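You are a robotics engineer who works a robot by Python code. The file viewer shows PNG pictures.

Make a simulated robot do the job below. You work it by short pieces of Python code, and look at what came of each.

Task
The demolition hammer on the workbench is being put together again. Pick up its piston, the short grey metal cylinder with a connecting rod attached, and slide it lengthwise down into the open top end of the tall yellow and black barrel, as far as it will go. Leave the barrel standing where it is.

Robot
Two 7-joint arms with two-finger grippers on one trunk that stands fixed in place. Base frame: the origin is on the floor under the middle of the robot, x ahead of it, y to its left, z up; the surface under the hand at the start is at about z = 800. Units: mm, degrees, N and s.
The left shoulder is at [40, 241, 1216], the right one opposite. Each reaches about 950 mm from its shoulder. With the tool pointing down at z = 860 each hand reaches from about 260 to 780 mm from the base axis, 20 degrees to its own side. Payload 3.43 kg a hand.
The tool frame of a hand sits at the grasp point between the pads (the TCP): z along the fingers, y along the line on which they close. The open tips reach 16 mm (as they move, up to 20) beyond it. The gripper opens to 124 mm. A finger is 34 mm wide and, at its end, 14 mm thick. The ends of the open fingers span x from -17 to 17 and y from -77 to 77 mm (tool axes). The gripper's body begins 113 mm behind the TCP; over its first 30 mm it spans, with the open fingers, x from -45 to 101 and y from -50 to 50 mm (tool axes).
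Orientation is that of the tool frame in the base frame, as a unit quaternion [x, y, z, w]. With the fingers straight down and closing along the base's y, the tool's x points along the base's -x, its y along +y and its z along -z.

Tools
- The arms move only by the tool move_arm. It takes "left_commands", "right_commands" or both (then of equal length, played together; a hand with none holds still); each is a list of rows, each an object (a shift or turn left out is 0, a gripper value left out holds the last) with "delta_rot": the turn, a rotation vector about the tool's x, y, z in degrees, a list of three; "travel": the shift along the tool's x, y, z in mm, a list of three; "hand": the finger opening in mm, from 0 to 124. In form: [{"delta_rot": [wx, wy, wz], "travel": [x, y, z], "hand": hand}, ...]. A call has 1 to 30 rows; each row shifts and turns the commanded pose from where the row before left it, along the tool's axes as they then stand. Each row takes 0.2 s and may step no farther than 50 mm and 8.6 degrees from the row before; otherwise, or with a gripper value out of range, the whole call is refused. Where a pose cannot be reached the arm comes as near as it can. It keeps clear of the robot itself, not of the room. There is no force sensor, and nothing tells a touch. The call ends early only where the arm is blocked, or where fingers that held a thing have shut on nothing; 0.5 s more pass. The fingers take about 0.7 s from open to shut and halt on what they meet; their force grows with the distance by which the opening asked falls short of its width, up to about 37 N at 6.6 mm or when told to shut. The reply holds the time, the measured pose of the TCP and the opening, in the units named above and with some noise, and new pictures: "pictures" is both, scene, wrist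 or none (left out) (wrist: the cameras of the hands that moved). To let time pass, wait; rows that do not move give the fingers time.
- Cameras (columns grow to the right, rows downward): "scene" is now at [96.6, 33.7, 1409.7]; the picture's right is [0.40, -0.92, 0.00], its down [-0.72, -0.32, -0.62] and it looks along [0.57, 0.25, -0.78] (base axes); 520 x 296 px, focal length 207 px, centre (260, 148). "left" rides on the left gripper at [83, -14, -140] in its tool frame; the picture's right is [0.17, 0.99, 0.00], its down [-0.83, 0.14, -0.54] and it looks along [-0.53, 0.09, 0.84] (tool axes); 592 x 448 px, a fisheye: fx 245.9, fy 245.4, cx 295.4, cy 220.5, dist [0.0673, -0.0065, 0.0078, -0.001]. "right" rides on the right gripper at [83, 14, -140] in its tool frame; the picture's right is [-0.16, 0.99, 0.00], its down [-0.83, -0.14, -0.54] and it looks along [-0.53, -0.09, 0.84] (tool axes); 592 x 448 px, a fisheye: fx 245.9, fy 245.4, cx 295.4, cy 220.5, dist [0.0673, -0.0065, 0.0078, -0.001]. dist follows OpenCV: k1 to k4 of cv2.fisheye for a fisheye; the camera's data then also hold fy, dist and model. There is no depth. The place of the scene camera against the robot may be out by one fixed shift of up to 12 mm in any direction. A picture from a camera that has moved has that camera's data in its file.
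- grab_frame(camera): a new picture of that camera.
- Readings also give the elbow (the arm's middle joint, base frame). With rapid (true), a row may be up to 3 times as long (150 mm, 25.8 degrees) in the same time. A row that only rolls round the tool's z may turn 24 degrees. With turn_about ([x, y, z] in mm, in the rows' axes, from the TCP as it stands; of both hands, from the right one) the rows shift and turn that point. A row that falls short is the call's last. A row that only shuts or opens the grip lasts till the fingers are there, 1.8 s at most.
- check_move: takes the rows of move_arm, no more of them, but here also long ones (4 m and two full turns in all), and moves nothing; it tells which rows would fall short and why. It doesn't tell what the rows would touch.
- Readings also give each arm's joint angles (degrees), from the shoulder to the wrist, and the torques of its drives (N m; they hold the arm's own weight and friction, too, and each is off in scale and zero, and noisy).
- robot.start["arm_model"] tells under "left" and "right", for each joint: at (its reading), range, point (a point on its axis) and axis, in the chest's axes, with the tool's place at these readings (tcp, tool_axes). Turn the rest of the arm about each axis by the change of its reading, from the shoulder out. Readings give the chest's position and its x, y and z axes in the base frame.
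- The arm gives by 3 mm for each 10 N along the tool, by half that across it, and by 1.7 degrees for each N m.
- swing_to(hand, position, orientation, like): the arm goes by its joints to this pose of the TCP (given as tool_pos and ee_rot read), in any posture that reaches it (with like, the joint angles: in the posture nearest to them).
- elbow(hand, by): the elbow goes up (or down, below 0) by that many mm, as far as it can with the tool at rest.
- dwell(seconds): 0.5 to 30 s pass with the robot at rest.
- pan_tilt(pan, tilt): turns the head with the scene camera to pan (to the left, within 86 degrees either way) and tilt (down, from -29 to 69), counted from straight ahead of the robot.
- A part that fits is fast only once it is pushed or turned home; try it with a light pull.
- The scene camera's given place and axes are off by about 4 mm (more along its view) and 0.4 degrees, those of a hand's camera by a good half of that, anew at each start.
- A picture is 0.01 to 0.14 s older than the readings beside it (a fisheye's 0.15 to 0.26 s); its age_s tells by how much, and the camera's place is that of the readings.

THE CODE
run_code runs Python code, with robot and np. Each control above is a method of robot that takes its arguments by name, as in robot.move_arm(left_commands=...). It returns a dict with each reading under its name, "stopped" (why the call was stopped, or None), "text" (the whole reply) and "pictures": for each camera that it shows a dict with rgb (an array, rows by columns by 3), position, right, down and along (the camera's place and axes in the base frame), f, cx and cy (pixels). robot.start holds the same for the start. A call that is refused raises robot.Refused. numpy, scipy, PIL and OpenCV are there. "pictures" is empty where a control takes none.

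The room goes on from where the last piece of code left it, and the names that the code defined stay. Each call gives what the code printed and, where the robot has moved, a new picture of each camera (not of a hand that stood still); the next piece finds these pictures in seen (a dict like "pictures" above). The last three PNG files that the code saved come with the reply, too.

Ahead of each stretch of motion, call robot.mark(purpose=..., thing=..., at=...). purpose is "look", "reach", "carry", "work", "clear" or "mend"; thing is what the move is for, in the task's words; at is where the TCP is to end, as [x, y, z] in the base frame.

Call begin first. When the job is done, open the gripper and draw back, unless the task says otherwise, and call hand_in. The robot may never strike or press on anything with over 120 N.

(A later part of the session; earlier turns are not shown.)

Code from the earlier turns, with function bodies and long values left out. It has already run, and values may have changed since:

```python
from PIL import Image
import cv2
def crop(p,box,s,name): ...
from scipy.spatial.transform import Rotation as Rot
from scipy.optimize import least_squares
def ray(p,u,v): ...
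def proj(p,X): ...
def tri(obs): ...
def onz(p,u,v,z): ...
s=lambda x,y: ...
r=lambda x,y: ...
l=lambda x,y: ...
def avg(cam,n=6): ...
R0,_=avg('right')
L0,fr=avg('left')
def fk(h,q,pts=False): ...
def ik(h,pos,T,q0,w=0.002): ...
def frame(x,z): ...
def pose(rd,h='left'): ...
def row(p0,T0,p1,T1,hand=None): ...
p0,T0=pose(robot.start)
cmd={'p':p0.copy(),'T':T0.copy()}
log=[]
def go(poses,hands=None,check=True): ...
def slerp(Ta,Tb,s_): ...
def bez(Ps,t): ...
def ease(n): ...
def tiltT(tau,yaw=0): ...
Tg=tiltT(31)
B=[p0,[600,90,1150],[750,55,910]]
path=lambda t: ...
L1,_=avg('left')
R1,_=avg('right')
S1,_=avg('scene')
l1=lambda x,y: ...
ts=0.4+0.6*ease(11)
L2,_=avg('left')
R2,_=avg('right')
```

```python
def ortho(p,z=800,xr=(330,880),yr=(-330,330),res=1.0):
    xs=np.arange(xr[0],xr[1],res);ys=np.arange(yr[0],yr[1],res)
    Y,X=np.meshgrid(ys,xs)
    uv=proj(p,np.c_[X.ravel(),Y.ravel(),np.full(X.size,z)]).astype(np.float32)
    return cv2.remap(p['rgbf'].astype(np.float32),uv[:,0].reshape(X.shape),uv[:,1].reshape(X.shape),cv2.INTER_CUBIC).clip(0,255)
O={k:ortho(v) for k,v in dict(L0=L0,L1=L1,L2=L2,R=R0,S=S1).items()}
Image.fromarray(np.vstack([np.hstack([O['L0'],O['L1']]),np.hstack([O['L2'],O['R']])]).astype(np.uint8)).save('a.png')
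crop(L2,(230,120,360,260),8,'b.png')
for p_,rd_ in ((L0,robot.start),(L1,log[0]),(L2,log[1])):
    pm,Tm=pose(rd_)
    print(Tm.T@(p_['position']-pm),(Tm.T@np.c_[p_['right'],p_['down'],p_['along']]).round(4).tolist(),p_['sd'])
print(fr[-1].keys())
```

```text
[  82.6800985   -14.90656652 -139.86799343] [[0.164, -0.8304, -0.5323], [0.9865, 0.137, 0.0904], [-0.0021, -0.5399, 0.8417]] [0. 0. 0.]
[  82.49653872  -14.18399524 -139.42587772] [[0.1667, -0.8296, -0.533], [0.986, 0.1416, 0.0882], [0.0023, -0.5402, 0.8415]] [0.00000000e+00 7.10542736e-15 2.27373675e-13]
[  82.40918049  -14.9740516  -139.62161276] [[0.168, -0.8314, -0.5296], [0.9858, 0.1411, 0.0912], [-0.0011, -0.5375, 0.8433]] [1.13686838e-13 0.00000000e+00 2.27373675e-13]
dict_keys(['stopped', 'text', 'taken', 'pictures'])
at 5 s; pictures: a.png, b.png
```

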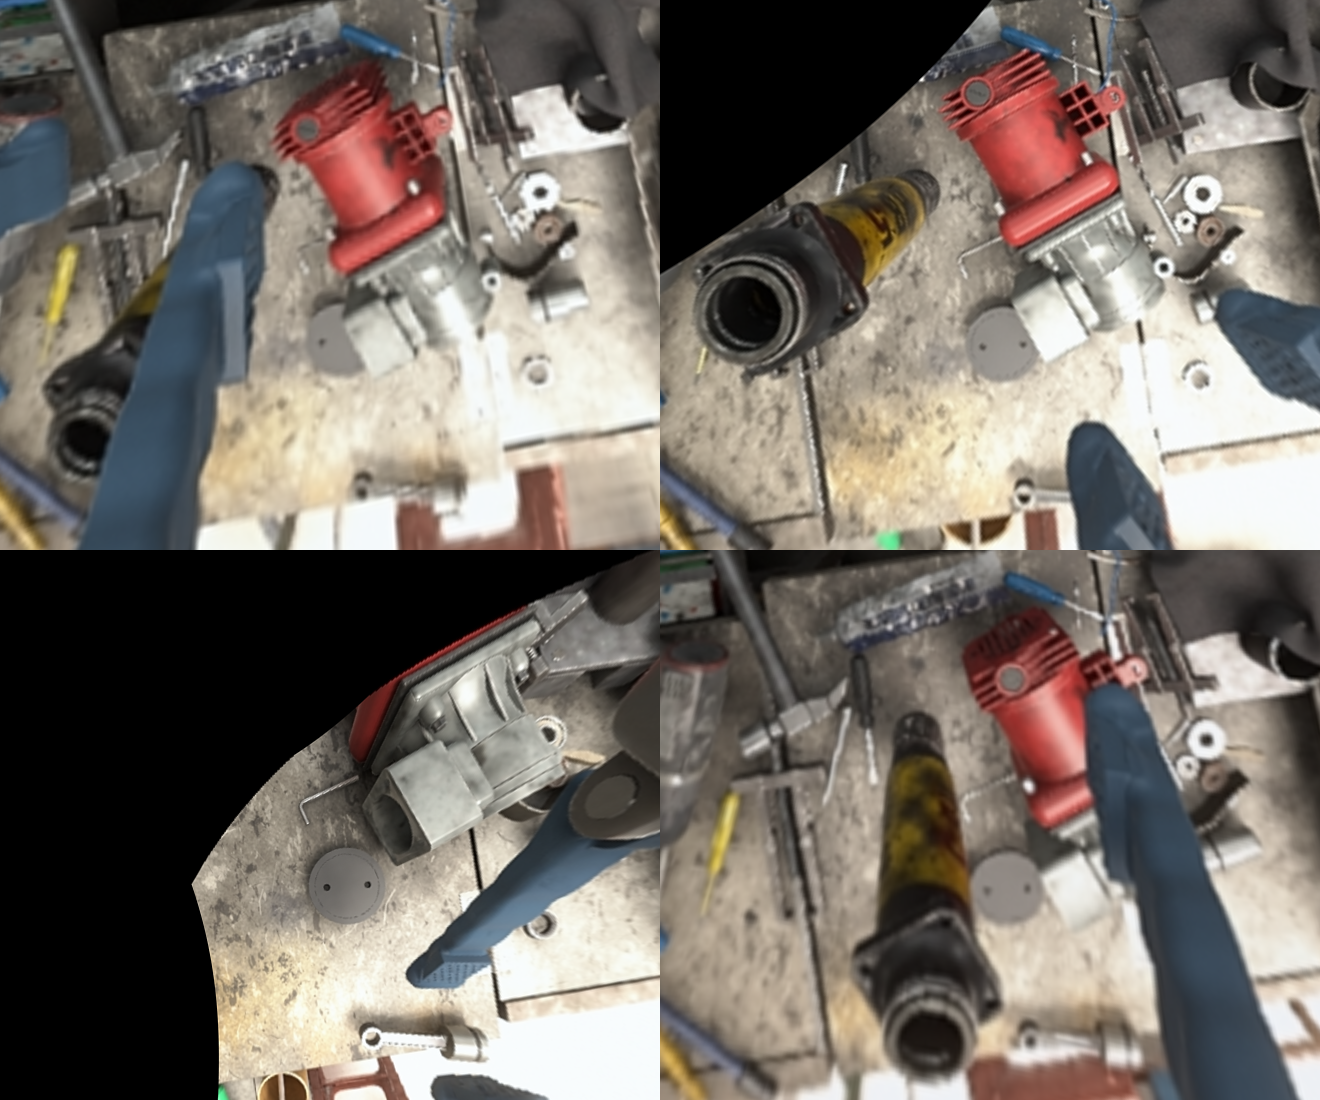

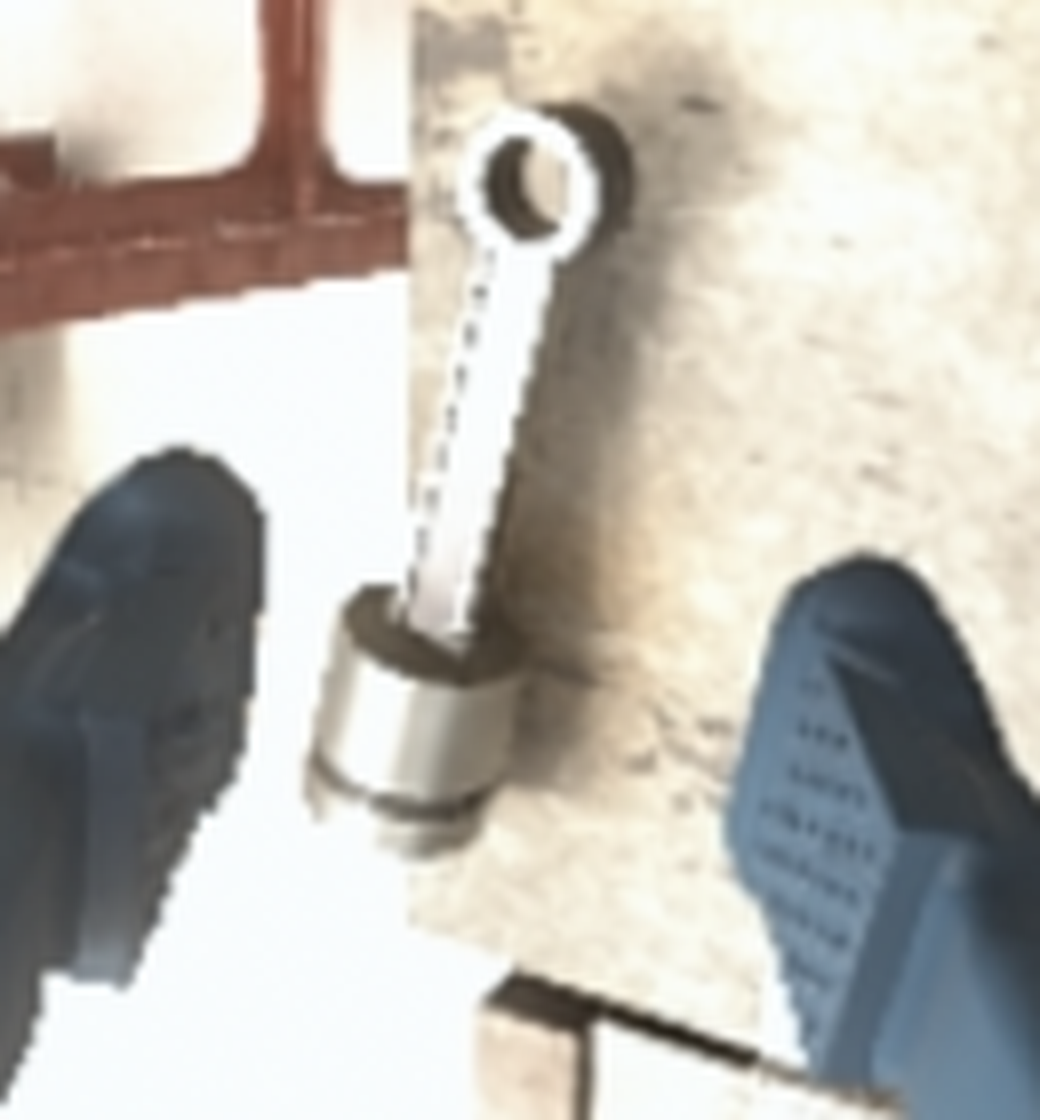

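```python
from scipy.ndimage import gaussian_filter, map_coordinates
def gray(p): 
    if 'g' not in p: p['g']=p['rgbf'].mean(2).astype(np.float32)
    return p['g']
def patch(p,c,half,res=1.0,sig=1.5):
    a=np.arange(-half,half+1)*res;Y,X=np.meshgrid(a+c[1],a+c[0])
    uv=proj(p,np.c_[X.ravel(),Y.ravel(),np.full(X.size,c[2])]).astype(np.float32)
    h,w=gray(p).shape
    if uv.min()<1 or uv[:,0].max()>w-2 or uv[:,1].max()>h-2: return None
    g=cv2.remap(gray(p),uv[:,0].reshape(X.shape),uv[:,1].reshape(X.shape),cv2.INTER_CUBIC)
    return (gaussian_filter(g,sig)-gaussian_filter(g,7)).astype(np.float32)
def match(pa,pb,c,half=16,srch=14,sa=2.0,sb=1.0,res=1.0):
    A=patch(pa,c,half+srch,res,sig=sa);Bp=patch(pb,c,half+srch,res,sig=sb)
    if A is None or Bp is None: return None
    A=A[srch:-srch,srch:-srch]
    m=cv2.matchTemplate(Bp,A,cv2.TM_CCOEFF_NORMED);i,j=np.unravel_index(m.argmax(),m.shape)
    if min(i,j)<1 or max(i,j)>=2*srch: return None
    g=np.array([m[i+1,j]-m[i-1,j],m[i,j+1]-m[i,j-1]])/2
    H=np.array([[m[i+1,j]+m[i-1,j]-2*m[i,j],(m[i+1,j+1]+m[i-1,j-1]-m[i+1,j-1]-m[i-1,j+1])/4],[0,m[i,j+1]+m[i,j-1]-2*m[i,j]]]);H[1,0]=H[0,1]
    ev=np.linalg.eigvalsh(-H)
    if ev[0]<0.012: return None
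    d=(np.array([i,j])-srch-np.linalg.solve(H,g))*res
    return m[i,j],d,proj(pb,np.array(c)+[d[0],d[1],0])[0]
V=dict(L0=L0,L1=L1,L2=L2,R=R1,S=S1)
tracks=[]
vis=O['L1'].astype(np.uint8).copy()
for x in range(380,840,22):
    for y in range(-300,320,22):
        c=np.array([x,y,800.]);t={}
        for k,(sa,sb) in dict(L0=(2,1),L2=(1,2),R=(2,1),S=(2.4,1)).items():
            m=match(L1,V[k],c,sa=sa,sb=sb)
            if m and m[0]>0.82: t[k]=m[2]
        if len(t)>=1:
            t['L1']=proj(L1,c)[0];tracks.append((c,t))
            cv2.putText(vis,str(len(t))+('*' if 'L2' in t else ''),(y+330-4,x-330+4),0,.35,(0,0,255),1)
print(len(tracks),{k:sum(k in t for c,t in tracks) for k in V})
Image.fromarray(vis).resize((1320,1100)).save('a.png')
crop(L2,(90,60,290,280),5,'b.png')
crop(L1,(170,160,320,350),6,'c.png')
```

```text
142 {'L0': 79, 'L1': 142, 'L2': 54, 'R': 64, 'S': 52}
at 5 s; pictures: a.png, b.png, c.png
```

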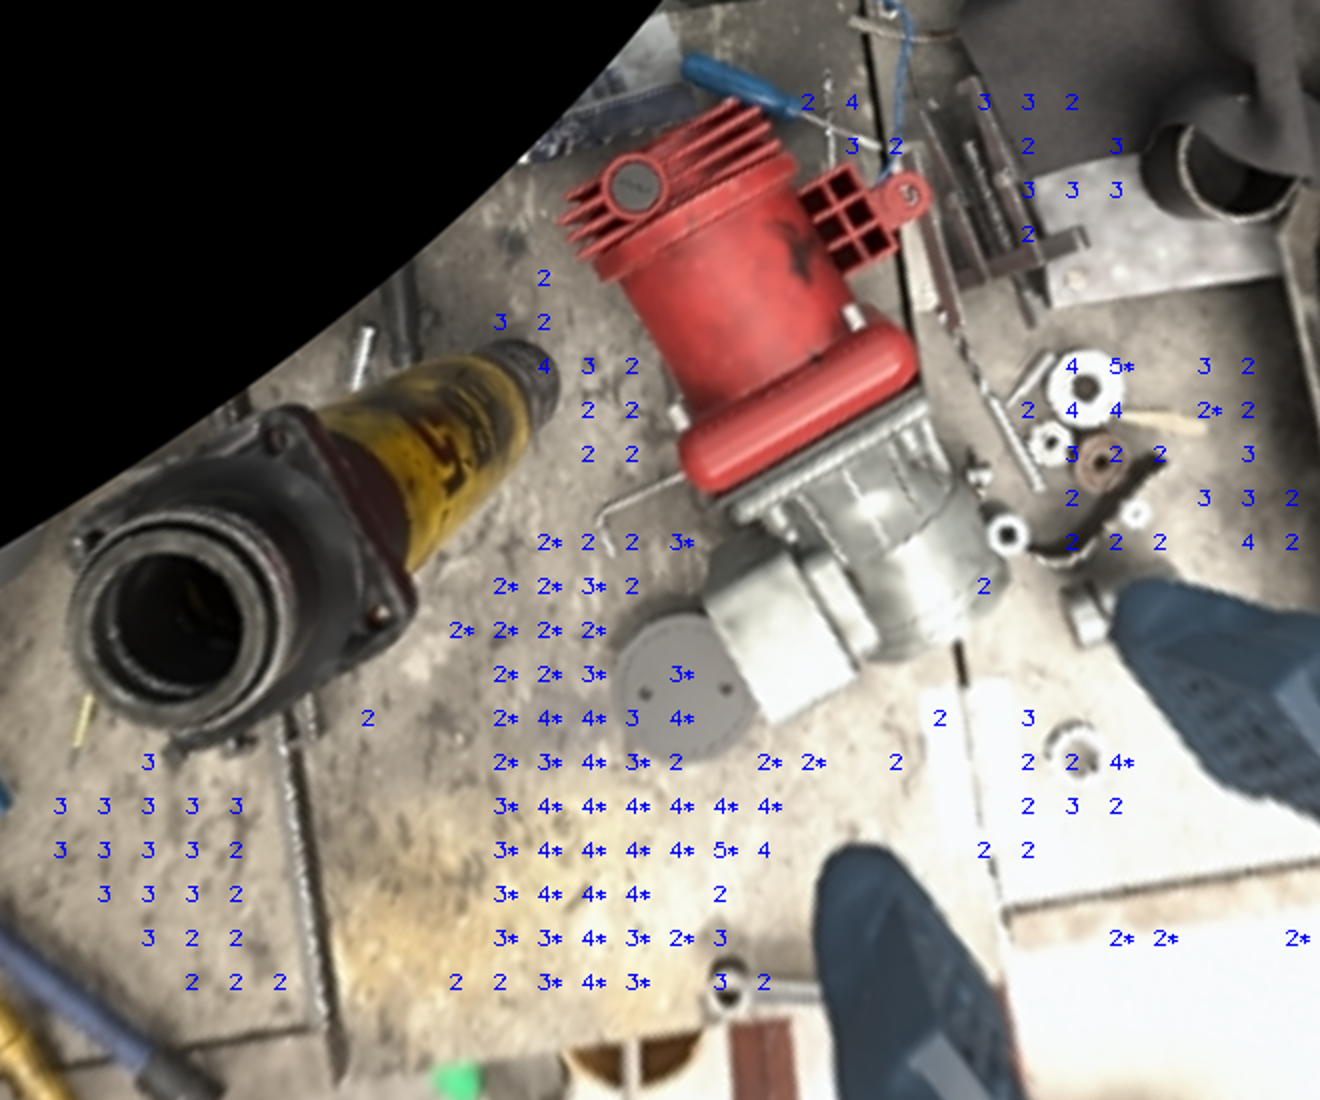

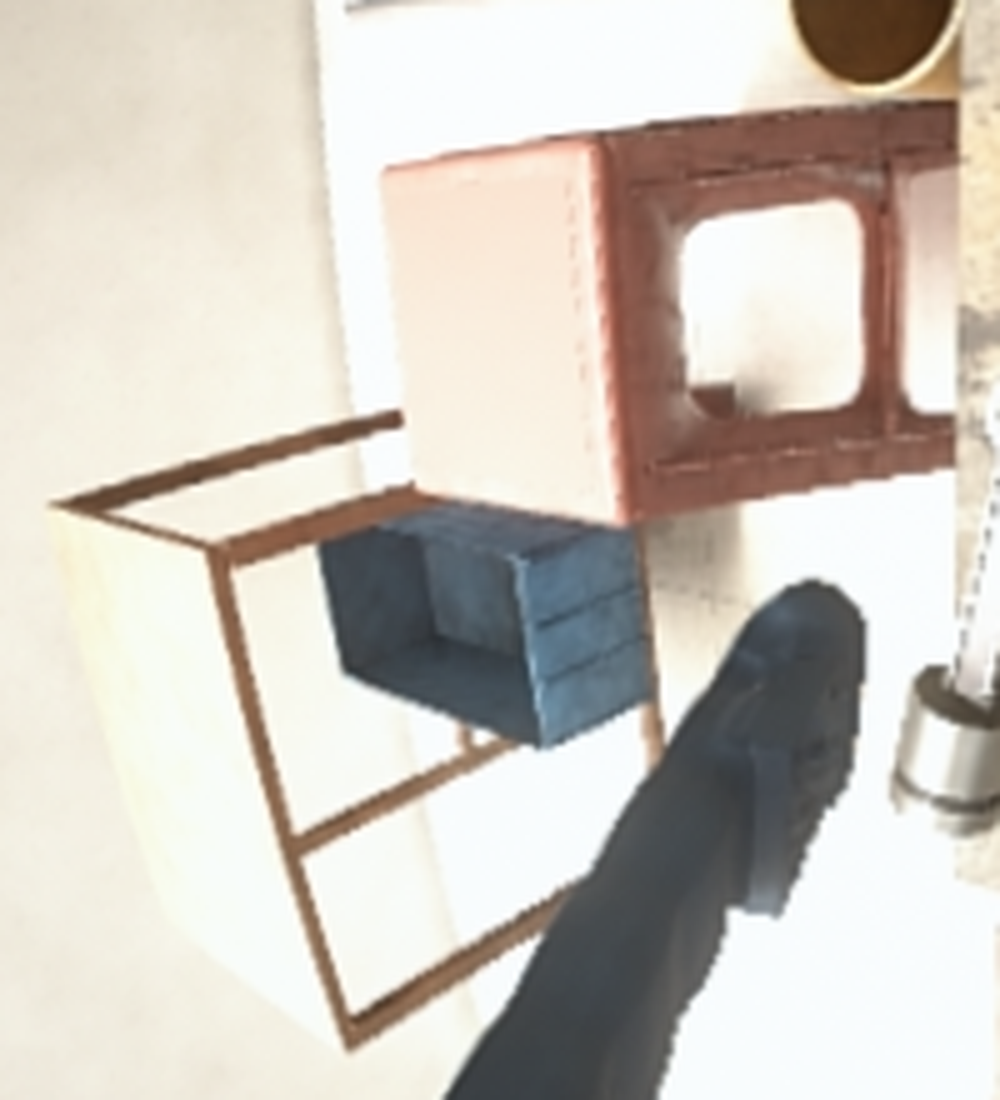

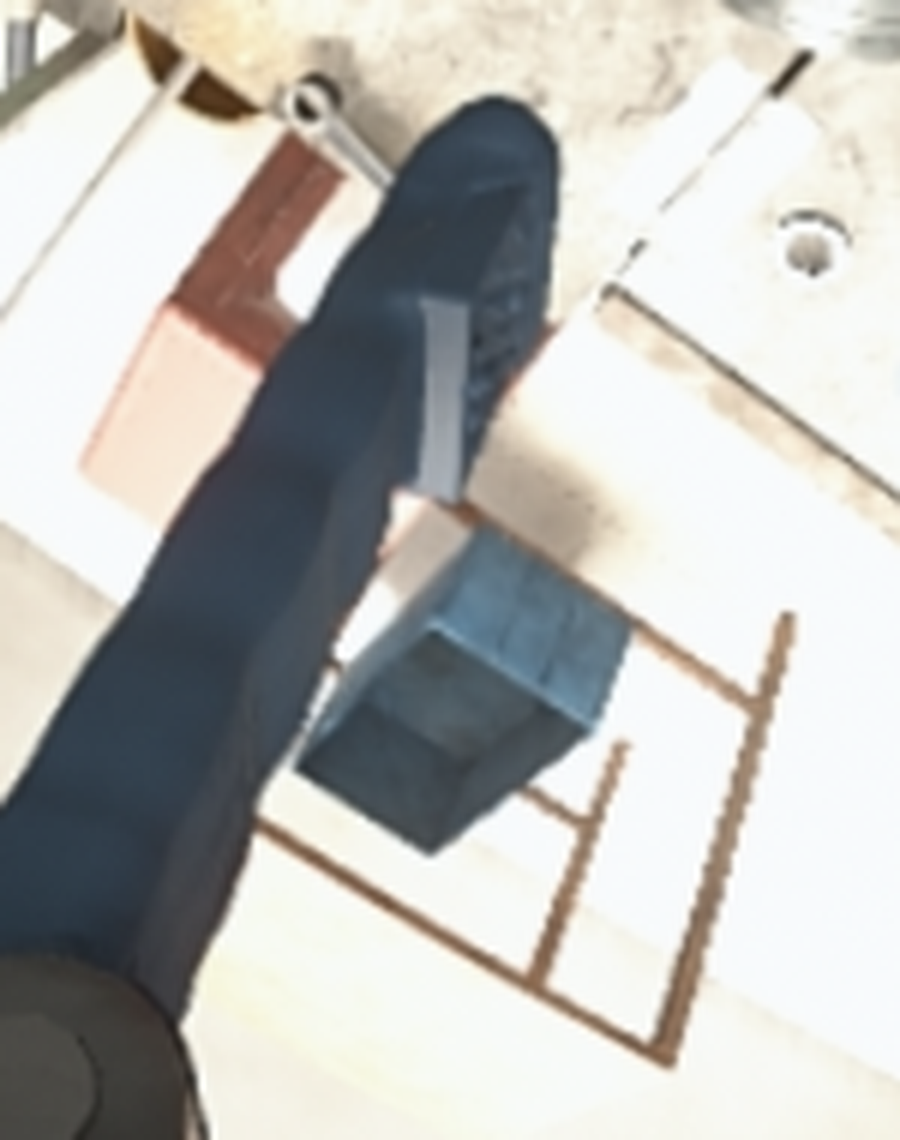

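```python
crop(L0,(235,260,385,365),8,'a.png')
crop(L0,(215,0,385,105),7,'b.png')
crop(L1,(380,0,550,110),7,'c.png')
```

```text
at 5 s; pictures: a.png, b.png, c.png
```

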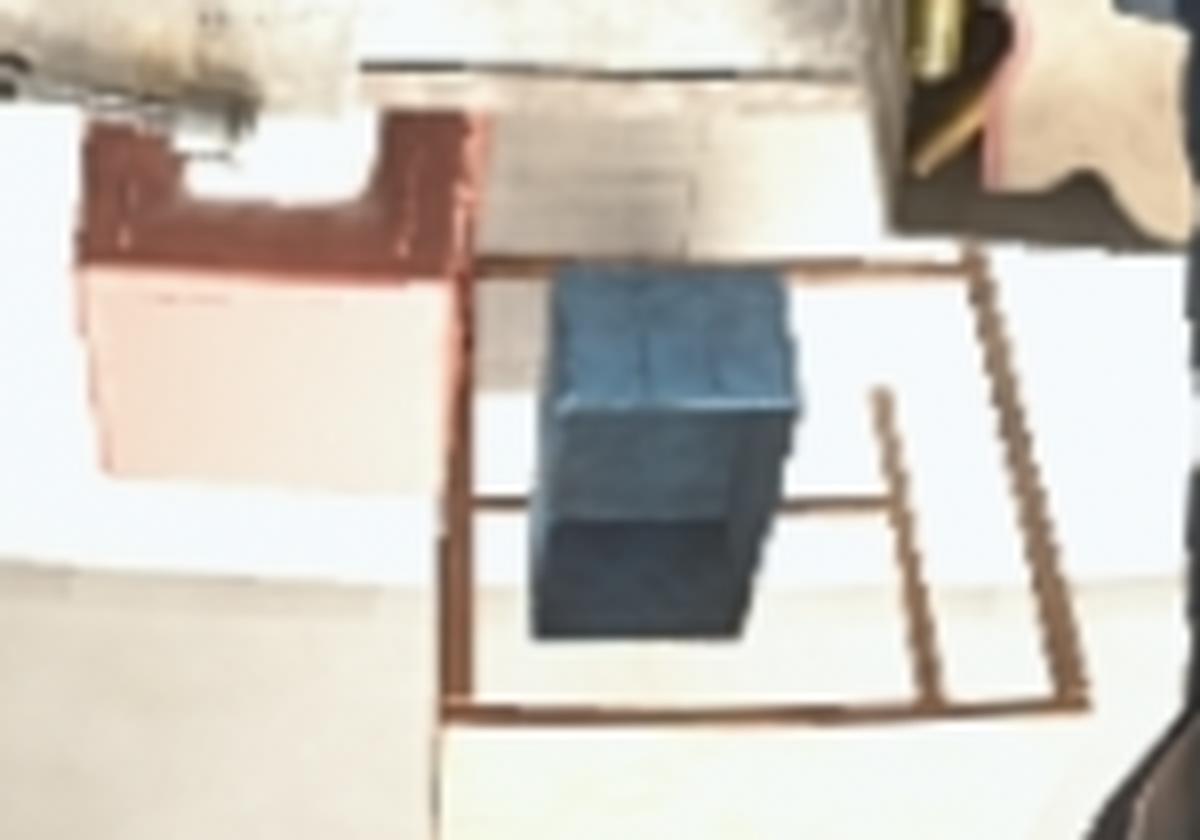

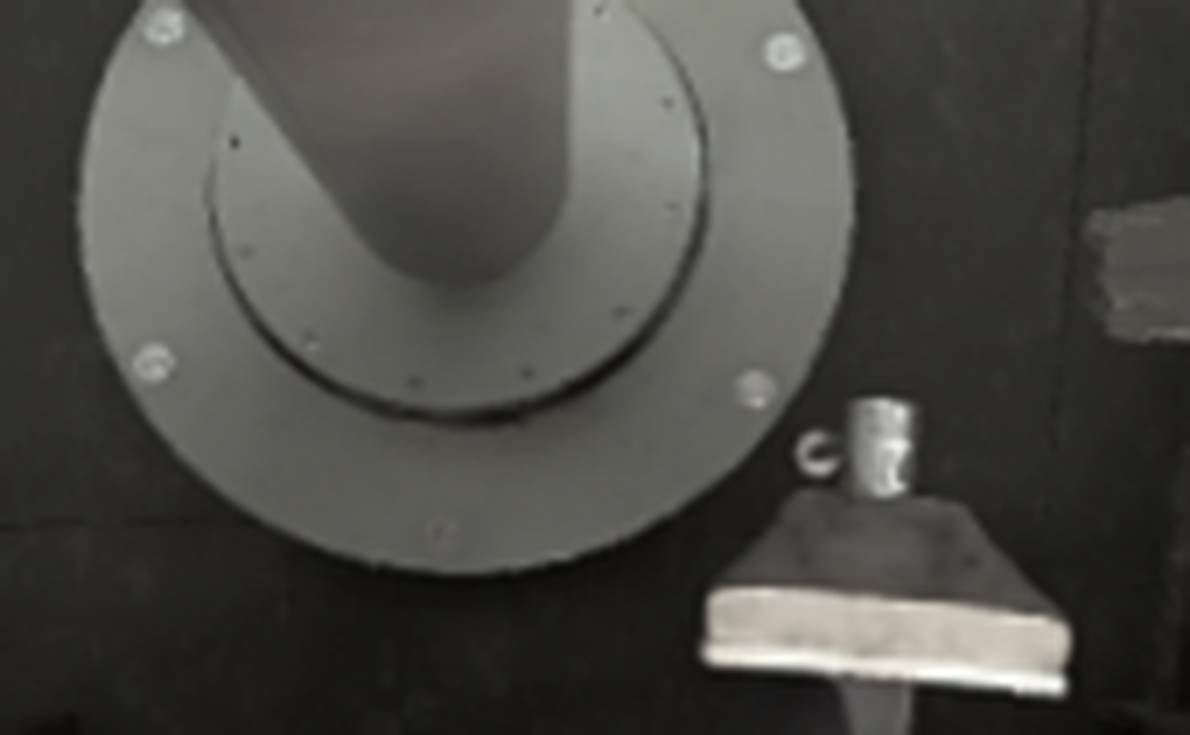

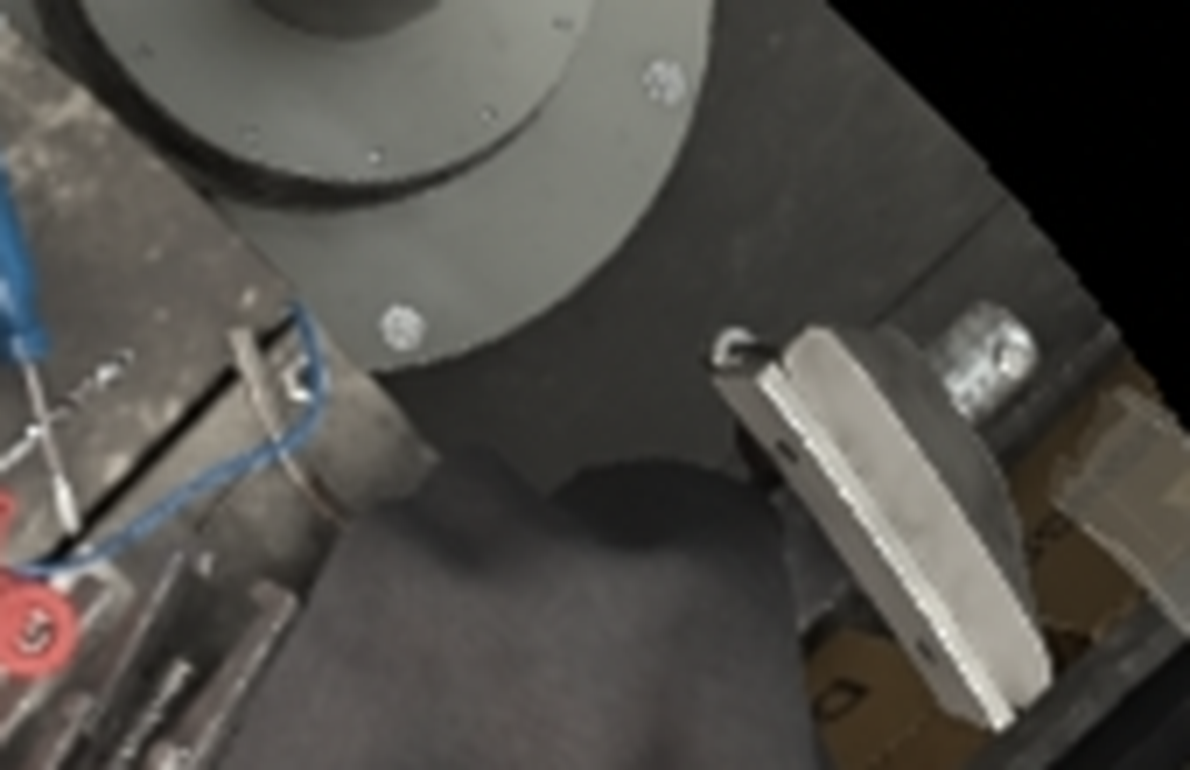

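```python
def c_(o,s_): return lambda x,y:np.array([o[0]+x/s_-.5,o[1]+y/s_-.5])
a0=c_((235,260),8);a1=c_((170,160),6);a2=c_((90,60),5);aS=c_((180,0),7);aR=c_((372,150),5);b0=c_((215,0),7);b1=c_((380,0),7)
man=[dict(L0=a0(800,410),L1=a1(594,731),L2=a2(540,749),S=aS(586,570)),
 dict(L0=a0(565,403),L1=a1(435,622),L2=a2(520,558),S=aS(748,592)),
 dict(L0=a0(743,640),L1=a1(431,857),L2=a2(343,673),S=aS(653,406)),
 dict(L0=a0(531,640),L1=a1(296,767),S=aS(799,428)),
 dict(L0=a0(1093,711),L1=a1(673,1068),L2=a2(349,1050),S=aS(410,301),R=aR(538,847)),
 dict(L0=a0(103,474),L1=a1(79,466),L2=a2(382,170)),
 dict(L0=b0(754,389),L1=b1(402,326)),dict(L0=b0(785,51),L1=b1(663,82))]
def corr(p,m,e=np.zeros(6),pp=0.):
    q=dict(p);A=np.c_[p['right'],p['down'],p['along']];A=Rot.from_matrix(A).as_matrix()
    d=m+e
    A2=A@Rot.from_rotvec(np.radians(d[:3])).as_matrix()
    q['position']=p['position']+A@d[3:];q['right'],q['down'],q['along']=A2.T
    q['cx']=p['cx']+pp;q['cy']=p['cy']+pp
    return q
from scipy.sparse import lil_matrix
def onbench(c): return (c[0]>700 and -110<c[1]<70 and c[0]<810) or (530<c[0]<830 and -85<c[1]<-30 and c[0]>600) or (c[1]<-205 and 720<c[0]<810)
def BA(V,tr,flat,sig,esd=(0.04,0.25),extra=None):
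    names=list(V);cams='LRS'
    X0=np.array([tri([(V[k],*uv) for k,uv in t.items()])[0] for t in tr])
    idx={k:np.array([i for i,t in enumerate(tr) if k in t],int) for k in names}
    UV={k:np.array([t[k] for t in tr if k in t]).reshape(-1,2) for k in names}
    n0=18+6*len(names)+1;flat=np.array(flat);sig=np.array(sig)
    psd=np.r_[[.2]*3,[2.]*3,[.2]*3,[2.]*3,[.4]*3,[7.]*3,np.tile([esd[0]]*3+[esd[1]]*3,len(names)),50]
    def views(x): return {k:corr(V[k],x[6*cams.index(k[0]):6*cams.index(k[0])+6],x[18+6*i:24+6*i],-.5 if k[0]=='S' else PP) for i,k in enumerate(names)}
    def f(x):
        X=x[n0:].reshape(-1,3);W=views(x)
        out=[((proj(W[k],X[idx[k]])-UV[k])/sig[idx[k],None]).ravel() for k in names]
        r_=np.concatenate(out); r_=np.sign(r_)*np.sqrt(4*np.log1p(r_**2/4))
        return np.r_[r_,(X[flat,2]-800-x[n0-1])/.3,x[:n0]/psd]
    x0=np.r_[np.zeros(n0),X0.ravel()]
    Sp=lil_matrix((len(f(x0)),len(x0)));Sp[:,:n0]=1;o=0
    for k in names:
        for i in idx[k]: Sp[o:o+2,n0+3*i:n0+3*i+3]=1;o+=2
    for i in np.where(flat)[0]: Sp[o,n0+3*i+2]=1;o+=1
    from scipy.optimize._numdiff import approx_derivative
    x=x0;lam=1e-3;Sp=Sp.tocsr()
    for it in range(60):
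        r_=f(x);J=approx_derivative(f,x,method='2-point',abs_step=1e-4,sparsity=Sp);H=(J.T@J).toarray();g=J.T@r_
        for _ in range(12):
            dx=-np.linalg.solve(H+lam*np.diag(np.diag(H))+1e-9*np.eye(len(x)),g)
            if (f(x+dx)**2).sum()<(r_**2).sum(): x=x+dx;lam/=5;break
            lam*=5
        if abs((f(x)**2).sum()-(r_**2).sum())<1e-3:break
    sd=np.sqrt(np.abs(np.diag(np.linalg.inv(H+1e-9*np.eye(len(x))))))
    np.set_printoptions(suppress=True,linewidth=150)
    print('cost',(f(x)**2).sum(),len(r_)-len(x),'bench',800+x[n0-1],sd[n0-1])
    for i,cn in enumerate(cams): print(cn,x[6*i:6*i+6].round(2),sd[6*i:6*i+6].round(2))
    W=views(x);X=x[n0:].reshape(-1,3)
    for i,k in enumerate(names): print(k,x[18+6*i:24+6*i].round(2),'n',len(idx[k]),'med res',np.median(np.linalg.norm(proj(W[k],X[idx[k]])-UV[k],axis=1)).round(2))
    return x,W,X
good=[(c,t) for c,t in tracks if onbench(c) or (len(t)>=3 and not(c[1]>150 and 'L2' in t))]
for PP in (-.5,0.):
    x,W,X=BA(V,[t for c,t in good]+man,[onbench(c) for c,t in good]+[False]*len(man),[.2]*len(good)+[.4]*len(man))
    e2=c_((230,120),8)
    print('eye top',tri([(W['L2'],*e2(526,186)),(W['L1'],*a1(308,104)),(W['R'],*c_((295,240),14)(922,583)),(W['S'],*c_((285,95),16)(705,285))]))
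    print(X[-2:])
```

```text
cost 201.11340948554582 389 bench 798.4532863951601 1.6226693438978579
L [-0.05 -0.16  0.04  1.62 -1.78 -1.72] [0.06 0.06 0.11 0.75 0.87 1.36]
R [-0.24 -0.21 -0.03  0.08  0.23  0.75] [0.1  0.09 0.1  1.19 1.23 1.34]
S [-0.13 -0.33 -0.08  2.02  0.56  3.23] [0.1  0.1  0.11 1.49 1.63 1.63]
L0 [-0.12 -0.04 -0.11 -0.02  0.4  -0.15] n 64 med res 0.16
L1 [ 0.09  0.09  0.03  0.21 -0.54 -0.03] n 100 med res 0.08
L2 [ 0.03 -0.06  0.08 -0.16  0.11  0.15] n 50 med res 0.06
R [-0.01 -0.01 -0.    0.    0.    0.01] n 46 med res 0.1
S [-0. -0. -0.  0.  0.  0.] n 53 med res 0.08
eye top (array([806.5,  34.3, 819.1]), [array([0.5, 0.1]), array([-0. ,  0.5]), array([0. , 0.3]), array([0.1, 0.3])])
[[  93.09574629  223.94989554   31.06651326]
 [-155.75945252  194.19322545   20.3210905 ]]
cost 209.05966570054733 389 bench 798.5374858231761 1.6231558774234638
L [-0.12 -0.07  0.06  2.   -1.47 -1.77] [0.06 0.06 0.11 0.75 0.87 1.36]
R [-0.31 -0.14 -0.02  0.61  0.53  0.71] [0.1  0.09 0.1  1.18 1.23 1.34]
S [-0.15 -0.31 -0.06  1.7   0.31  3.37] [0.1  0.1  0.11 1.49 1.63 1.62]
L0 [-0.13 -0.04 -0.12 -0.03  0.41 -0.14] n 64 med res 0.16
L1 [ 0.09  0.09  0.03  0.21 -0.54 -0.06] n 100 med res 0.09
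L2 [ 0.03 -0.06  0.09 -0.15  0.11  0.17] n 50 med res 0.07
R [-0.01 -0.01 -0.    0.01  0.01  0.01] n 46 med res 0.09
S [-0. -0. -0.  0.  0.  0.] n 53 med res 0.08
eye top (array([806.1,  34.3, 819.2]), [array([0.5, 0.1]), array([-0. ,  0.5]), array([0. , 0.3]), array([0.1, 0.3])])
[[  92.61733957  223.50475062   29.97903456]
 [-156.35602248  193.57576938   19.33740855]]
at 5 s; pictures: none, as the robot has not moved
```

```python
print(seen['left']['position'],L2['position'],robot.grab_frame(camera='left')['pictures']['left']['position'])
print(np.abs(seen['left']['rgb']-L2['rgbf']).mean())
for rd_,p_ in ((robot.start,L0),(log[0],L1),(log[1],L2)):
    pf,Tf=fk('left',rd_['left_joint angles']);pm,Tm=pose(rd_)
    print((pf-pm).round(2),np.degrees(Rot.from_matrix(Tf@Tm.T).as_rotvec()).round(2),rd_['chest position'])
PP=-.5
x,W,X=BA(V,[t for c,t in good]+man,[onbench(c) for c,t in good]+[False]*len(man),[.15]*len(good)+[.4]*len(man),esd=(.1,.35))
print('eye top',tri([(W['L2'],*e2(526,186)),(W['L1'],*a1(308,104)),(W['R'],*c_((295,240),14)(922,583)),(W['S'],*c_((285,95),16)(705,285))]))
def cropg(p,box,s_,name,g=1.,lines=(),lo=0,hi=255):
    a=(np.clip((p['rgbf']-lo)/(hi-lo),0,1)**g*255).astype(np.uint8)
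    im=Image.fromarray(a).crop(box);im=np.array(im.resize((im.width*s_,im.height*s_),Image.BICUBIC))
    for ln in lines:
        uv=(proj(p,ln)+.5-box[:2])*s_
        cv2.polylines(im,[np.round(uv*16).astype(np.int32)],False,(0,255,0),1,cv2.LINE_AA,4)
    if name: Image.fromarray(im).save(name)
    return im
cropg(W['L2'],(260,180,310,235),20,'a.png',g=2)
cropg(W['L2'],(275,125,325,180),20,'b.png',g=2)
```

```text
[ 689.8  -28.  1038.6] [ 689.8  -28.  1038.6] [ 689.8  -28.  1038.6]
2.852320791773917
[-0.83 -0.09  0.4 ] [ 0.09 -0.07 -0.03] [-0.8, -0.4, 1215.2]
[-0.51 -1.09 -0.45] [ 0.01 -0.16 -0.06] [-0.8, -0.4, 1215.2]
[-0.82 -0.49 -0.  ] [-0.11  0.06  0.02] [-0.8, -0.4, 1215.2]
cost 222.66435062638288 389 bench 798.6934601537532 1.653281110491866
L [-0.06 -0.14  0.02  1.16 -2.18 -1.93] [0.08 0.08 0.12 0.8  0.9  1.37]
R [-0.26 -0.16 -0.06 -0.44 -0.19  0.97] [0.12 0.11 0.12 1.17 1.24 1.36]
S [-0.09 -0.33 -0.13  2.82  1.16  3.22] [0.13 0.13 0.14 1.46 1.59 1.61]
L0 [-0.14 -0.06 -0.19  0.1   0.28 -0.11] n 64 med res 0.13
L1 [ 0.09  0.12 -0.01  0.07 -0.45 -0.02] n 100 med res 0.06
L2 [ 0.04 -0.1   0.21 -0.14  0.1   0.07] n 50 med res 0.03
R [-0.06 -0.04 -0.02 -0.01 -0.01  0.03] n 46 med res 0.1
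S [-0.01 -0.02 -0.01  0.01  0.    0.01] n 53 med res 0.08
eye top (array([807. ,  34.1, 819. ]), [array([0.5, 0.2]), array([-0. ,  0.5]), array([-0. ,  0.3]), array([0.1, 0.3])])
at 5 s; pictures: a.png, b.png
```

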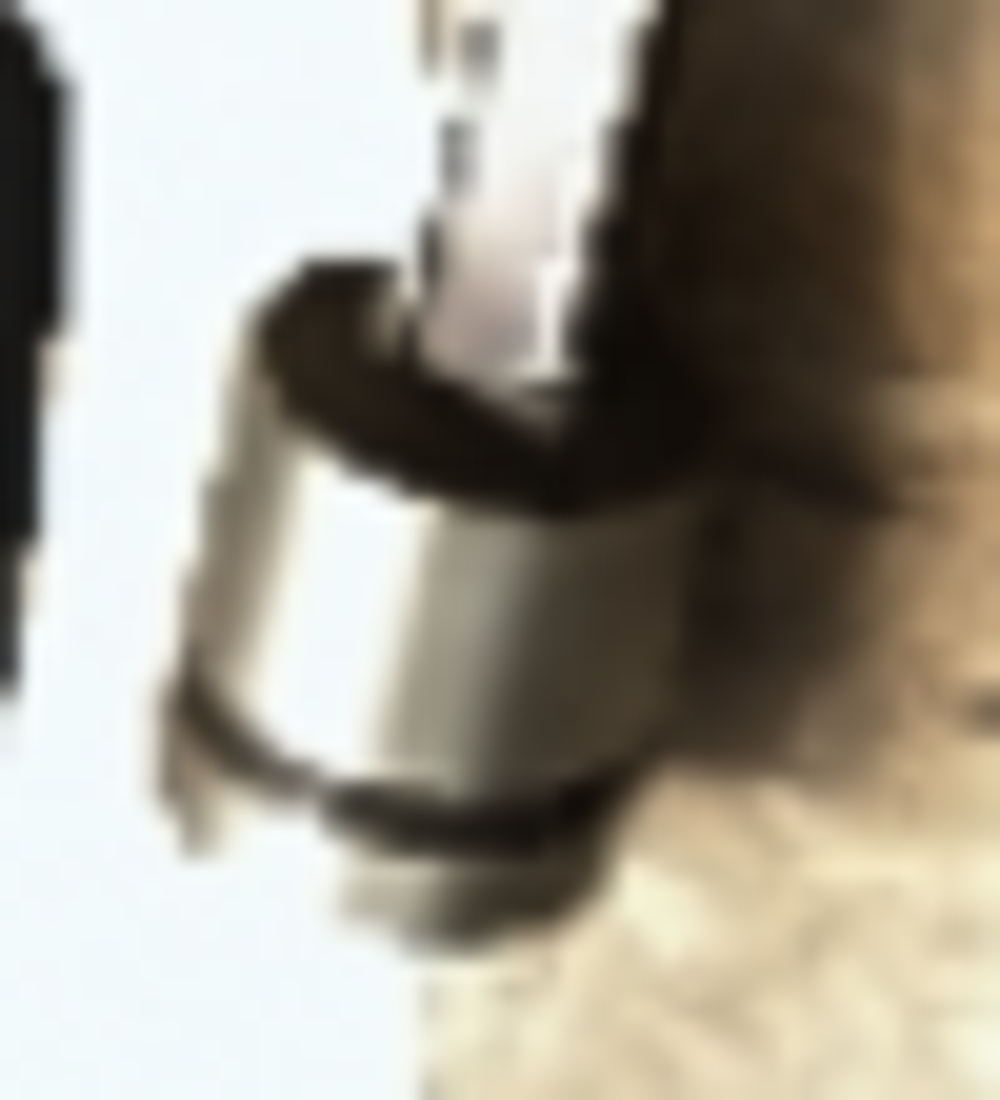

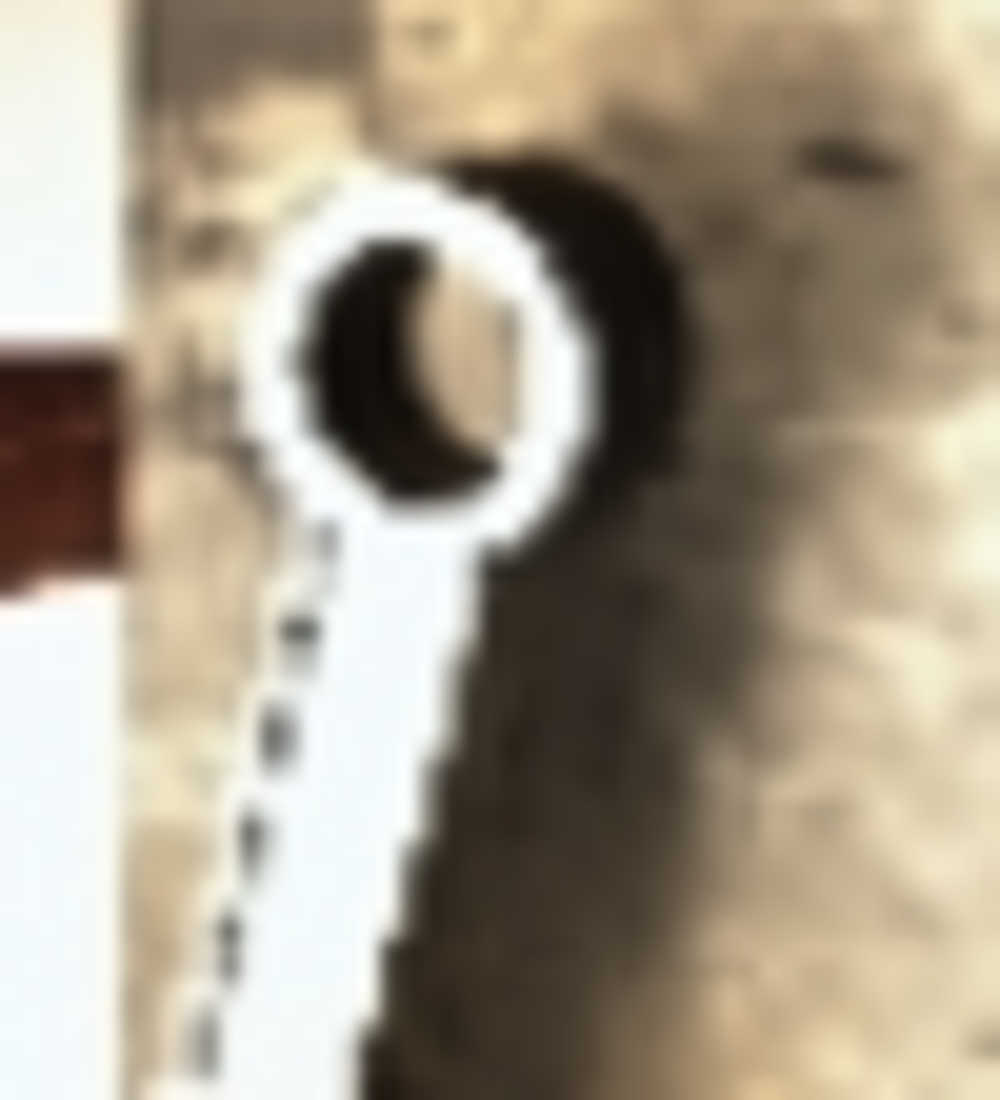

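```python
A_=c_((260,180),20);B_=c_((275,125),20);w=W['L2']
def circfit(Pn):
    Pn=np.array(Pn)[:,:2];s_=least_squares(lambda c:np.linalg.norm(Pn-c[:2],axis=1)-c[2],np.r_[Pn.mean(0),10]);return s_.x.round(2),s_.fun.std().round(2)
print('eye outer',circfit([onz(w,*B_(*p),819) for p in [(440,172),(540,255),(595,380),(560,490),(500,550),(280,490),(238,370),(280,230),(370,165)]]))
print('eye inner',circfit([onz(w,*B_(*p),819) for p in [(400,237),(315,290),(303,370),(345,460),(420,505),(500,470),(522,370),(480,270)]]))
for z in (812,810,808,806): print('eye lower',z,[onz(w,*B_(*p),z) for p in [(690,350),(640,215),(520,157)]])
print('rod',[onz(w,*p,817.5) for p in [B_(285,530),B_(480,570),B_(165,1060),B_(355,1080),A_(570,350),A_(410,330),A_(545,440)]])
print('edge',[onz(w,*p,799) for p in [B_(130,100),B_(130,900),A_(422,1080)]])
def circ(c,n,r_,k=48):
    n=np.array(n,float);n/=np.linalg.norm(n);a=np.cross(n,[0,0,1.] if abs(n[2])<.9 else [1.,0,0]);a/=np.linalg.norm(a);b=np.cross(n,a)
    t=np.linspace(0,2*np.pi,k+1);return np.array(c)+r_*(np.outer(np.cos(t),a)+np.outer(np.sin(t),b))
def dcurve(p,C,uvs):
    U=proj(p,C);uvs=np.atleast_2d(uvs);a=U[:-1];d=U[1:]-a
    t=np.clip(((uvs[:,None]-a)*d).sum(2)/(d*d).sum(1),0,1);e=uvs[:,None]-(a+t[...,None]*d)
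    D=np.linalg.norm(e,axis=2);i=D.argmin(1);k=np.arange(len(uvs))
    return D[k,i]*np.sign(d[i,0]*e[k,i,1]-d[i,1]*e[k,i,0])
back=[A_(*p) for p in [(390,260),(310,262),(252,330),(280,410),(400,487),(540,518),(650,500),(715,450)]]
front=[A_(*p) for p in [(160,790),(195,855),(360,925),(460,953),(560,920),(615,860)]]
def f(v):
    c=np.array([v[0],v[1],799+v[2]]);n=c-[807,34,c[2]];n/=np.linalg.norm(n)
    return np.r_[dcurve(w,circ(c,n,v[2]),back),dcurve(w,circ(c+n*v[3],n,v[2]),front)]
s_=least_squares(f,[810,105,14,30]);print(s_.x,s_.fun.round(1))
v=s_.x;c=np.array([v[0],v[1],799+v[2]]);n=c-[807,34,c[2]];n/=np.linalg.norm(n)
lines=[circ(c,n,v[2]),circ(c+n*v[3],n,v[2]),circ([807.3,34,819],[0,0,1],10),circ([807.3,34,809],[0,0,1],10)]
cropg(w,(250,125,330,235),10,'a.png',lines=lines)
Image.fromarray(np.vstack([cropg(W['R'],(345,265,405,295),16,None,lines=lines),cropg(W['S'],(285,95,345,125),16,None,lines=lines)])).save('b.png')
b8=c_((145,0),8);r14=c_((295,240),14)
for z in (1062,1066,1070):
    print(z,circfit([onz(W['L1'],*b8(*p),z) for p in [(260,152),(190,185),(145,260),(135,330),(165,405),(240,443),(310,410),(358,330),(358,250),(320,178)]]),
     circfit([onz(W['R'],*r14(*p),z) for p in [(325,645),(370,578),(480,548),(580,575),(625,640),(580,708),(480,735),(375,712)]]))
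```

```text
eye outer (array([807.94,  34.44,  10.47]), np.float64(0.23))
eye inner (array([807.72,  34.35,   6.79]), np.float64(0.22))
eye lower 812 [array([795.8,  31. , 812. ]), array([800. ,  24.9, 812. ]), array([807.4,  23.7, 812. ])]
eye lower 810 [array([796.7,  31.5, 810. ]), array([801. ,  25.3, 810. ]), array([808.4,  24.1, 810. ])]
eye lower 808 [array([797.7,  32.1, 808. ]), array([801.9,  25.8, 808. ]), array([809.5,  24.6, 808. ])]
eye lower 806 [array([798.6,  32.6, 806. ]), array([802.9,  26.3, 806. ]), array([810.5,  25.1, 806. ])]
rod [array([814.6,  45.3, 817.5]), array([802.7,  44.1, 817.5]), array([817. ,  77.3, 817.5]), array([804.9,  74.2, 817.5]), array([806.4,  98. , 817.5]), array([817. , 101. , 817.5]), array([807.1, 104.2, 817.5])]
edge [array([839.5,  29.7, 799. ]), array([831.7,  77.1, 799. ]), array([818.5, 166.4, 799. ])]
[813.4850471  104.35305632  14.44059546  31.34680522] [ 0.4 -0.3  0.1 -0.1 -0.1 -0.1  0.4  0.4 -0.  -0.2  0.5 -0.4 -0.1 -0.4]
1062 (array([523.88, -80.84,  16.62]), np.float64(0.46)) (array([532.46, -72.69,  15.95]), np.float64(0.71))
1066 (array([522.13, -78.31,  16.31]), np.float64(0.44)) (array([527.91, -72.84,  15.71]), np.float64(0.69))
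1070 (array([520.33, -75.8 ,  16.  ]), np.float64(0.43)) (array([523.39, -72.99,  15.46]), np.float64(0.7))
at 5 s; pictures: a.png, b.png
```

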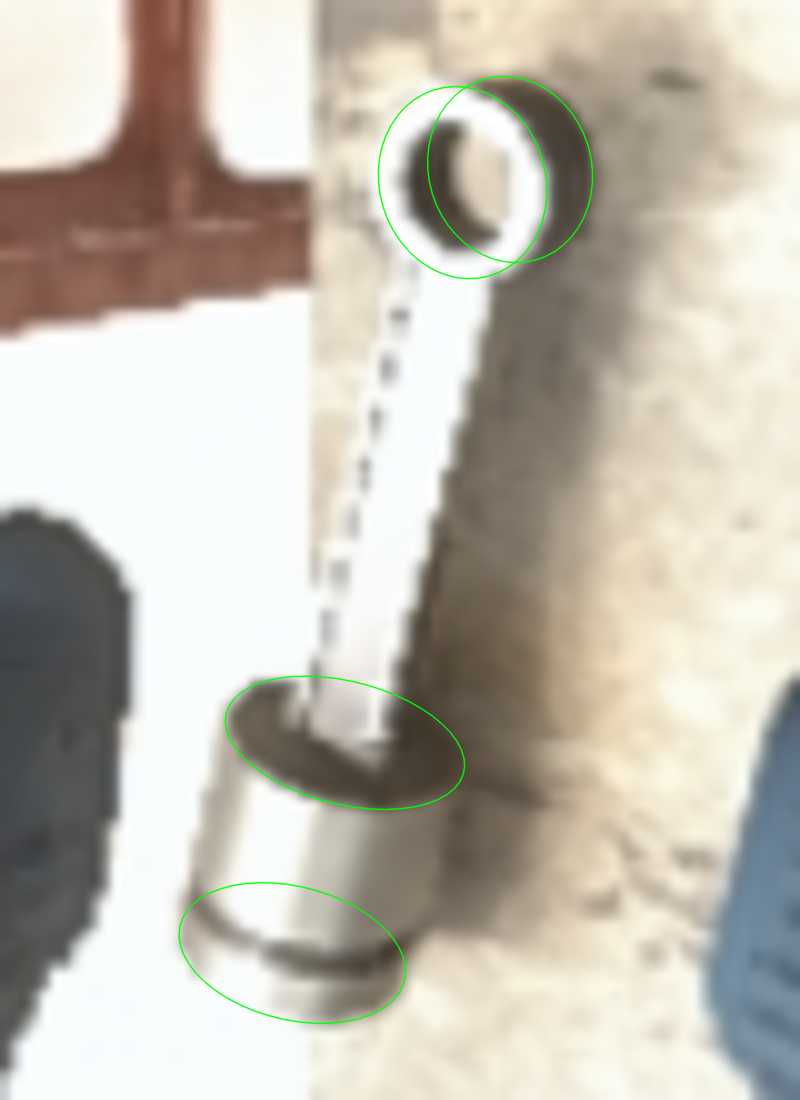

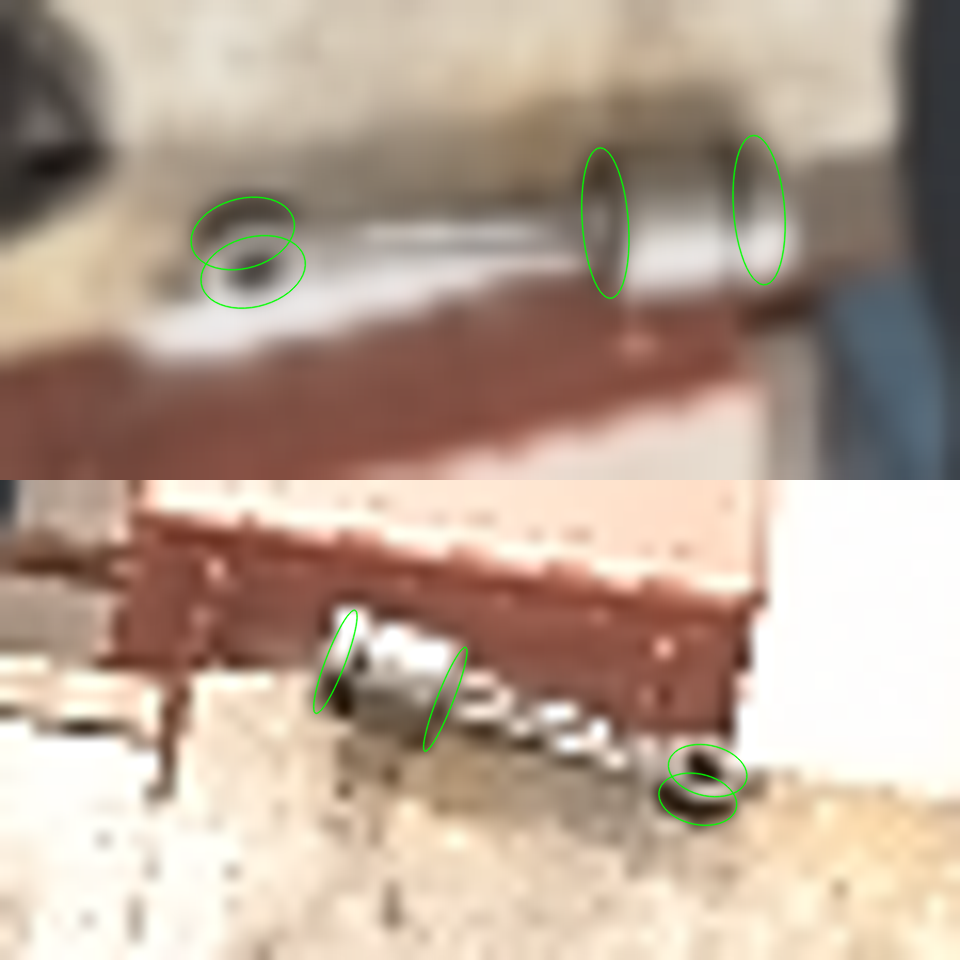

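```python
# nominal camera mount in tool frame (averaged), with fitted error
ms=[];ts_=[]
for p_,rd_ in ((L0,robot.start),(L1,log[0]),(L2,log[1])):
    pm,Tm=pose(rd_);ts_.append(Tm.T@(p_['position']-pm));ms.append(Tm.T@np.c_[p_['right'],p_['down'],p_['along']])
Mn=Rot.from_matrix(np.array(ms)).mean().as_matrix();tn=np.mean(ts_,0);print(tn,Mn)
def intool(p,m=None):
    q=dict(p);q['position']=tn;q['right'],q['down'],q['along']=Mn.T
    return corr(q,x[:6] if m is None else m,pp=PP)
def side(p,xp=17,res=.2,yr=(-90,90),zr=(-60,30)):
    ys=np.arange(*yr,res);zs=np.arange(*zr,res);Y,Z=np.meshgrid(ys,zs)
    uv=proj(p,np.c_[np.full(Y.size,xp),Y.ravel(),Z.ravel()]).astype(np.float32)
    im=cv2.remap(p['rgbf'].astype(np.float32),uv[:,0].reshape(Y.shape),uv[:,1].reshape(Y.shape),cv2.INTER_CUBIC).clip(0,255)
    im=((im/255)**.6*255).astype(np.uint8)
    for y in range(yr[0],yr[1],10):
        for z in range(zr[0],zr[1],10):
            cv2.circle(im,(int(round((y-yr[0])/res)),int(round((z-zr[0])/res))),3 if (y==0 or z==0) else 1,(255,0,0),-1)
    return im
print(intool(L0)['position'])
Image.fromarray(np.vstack([side(intool(L0)),side(intool(L2)),side(intool(L1))])).save('a.png')
cropg(S1,(270,10,360,100),11,'b.png',g=.7)
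cropg(R2,(320,200,480,360),6,'c.png',g=.7)
```

```text
[  82.5286059   -14.68820445 -139.63849464] [[ 0.16627426 -0.83047585 -0.53166035]
 [ 0.9860795   0.13987829  0.08989591]
 [-0.00028864 -0.53920675  0.84217338]]
[  85.55856192  -14.02210532 -140.08535747]
at 5 s; pictures: a.png, b.png, c.png
```

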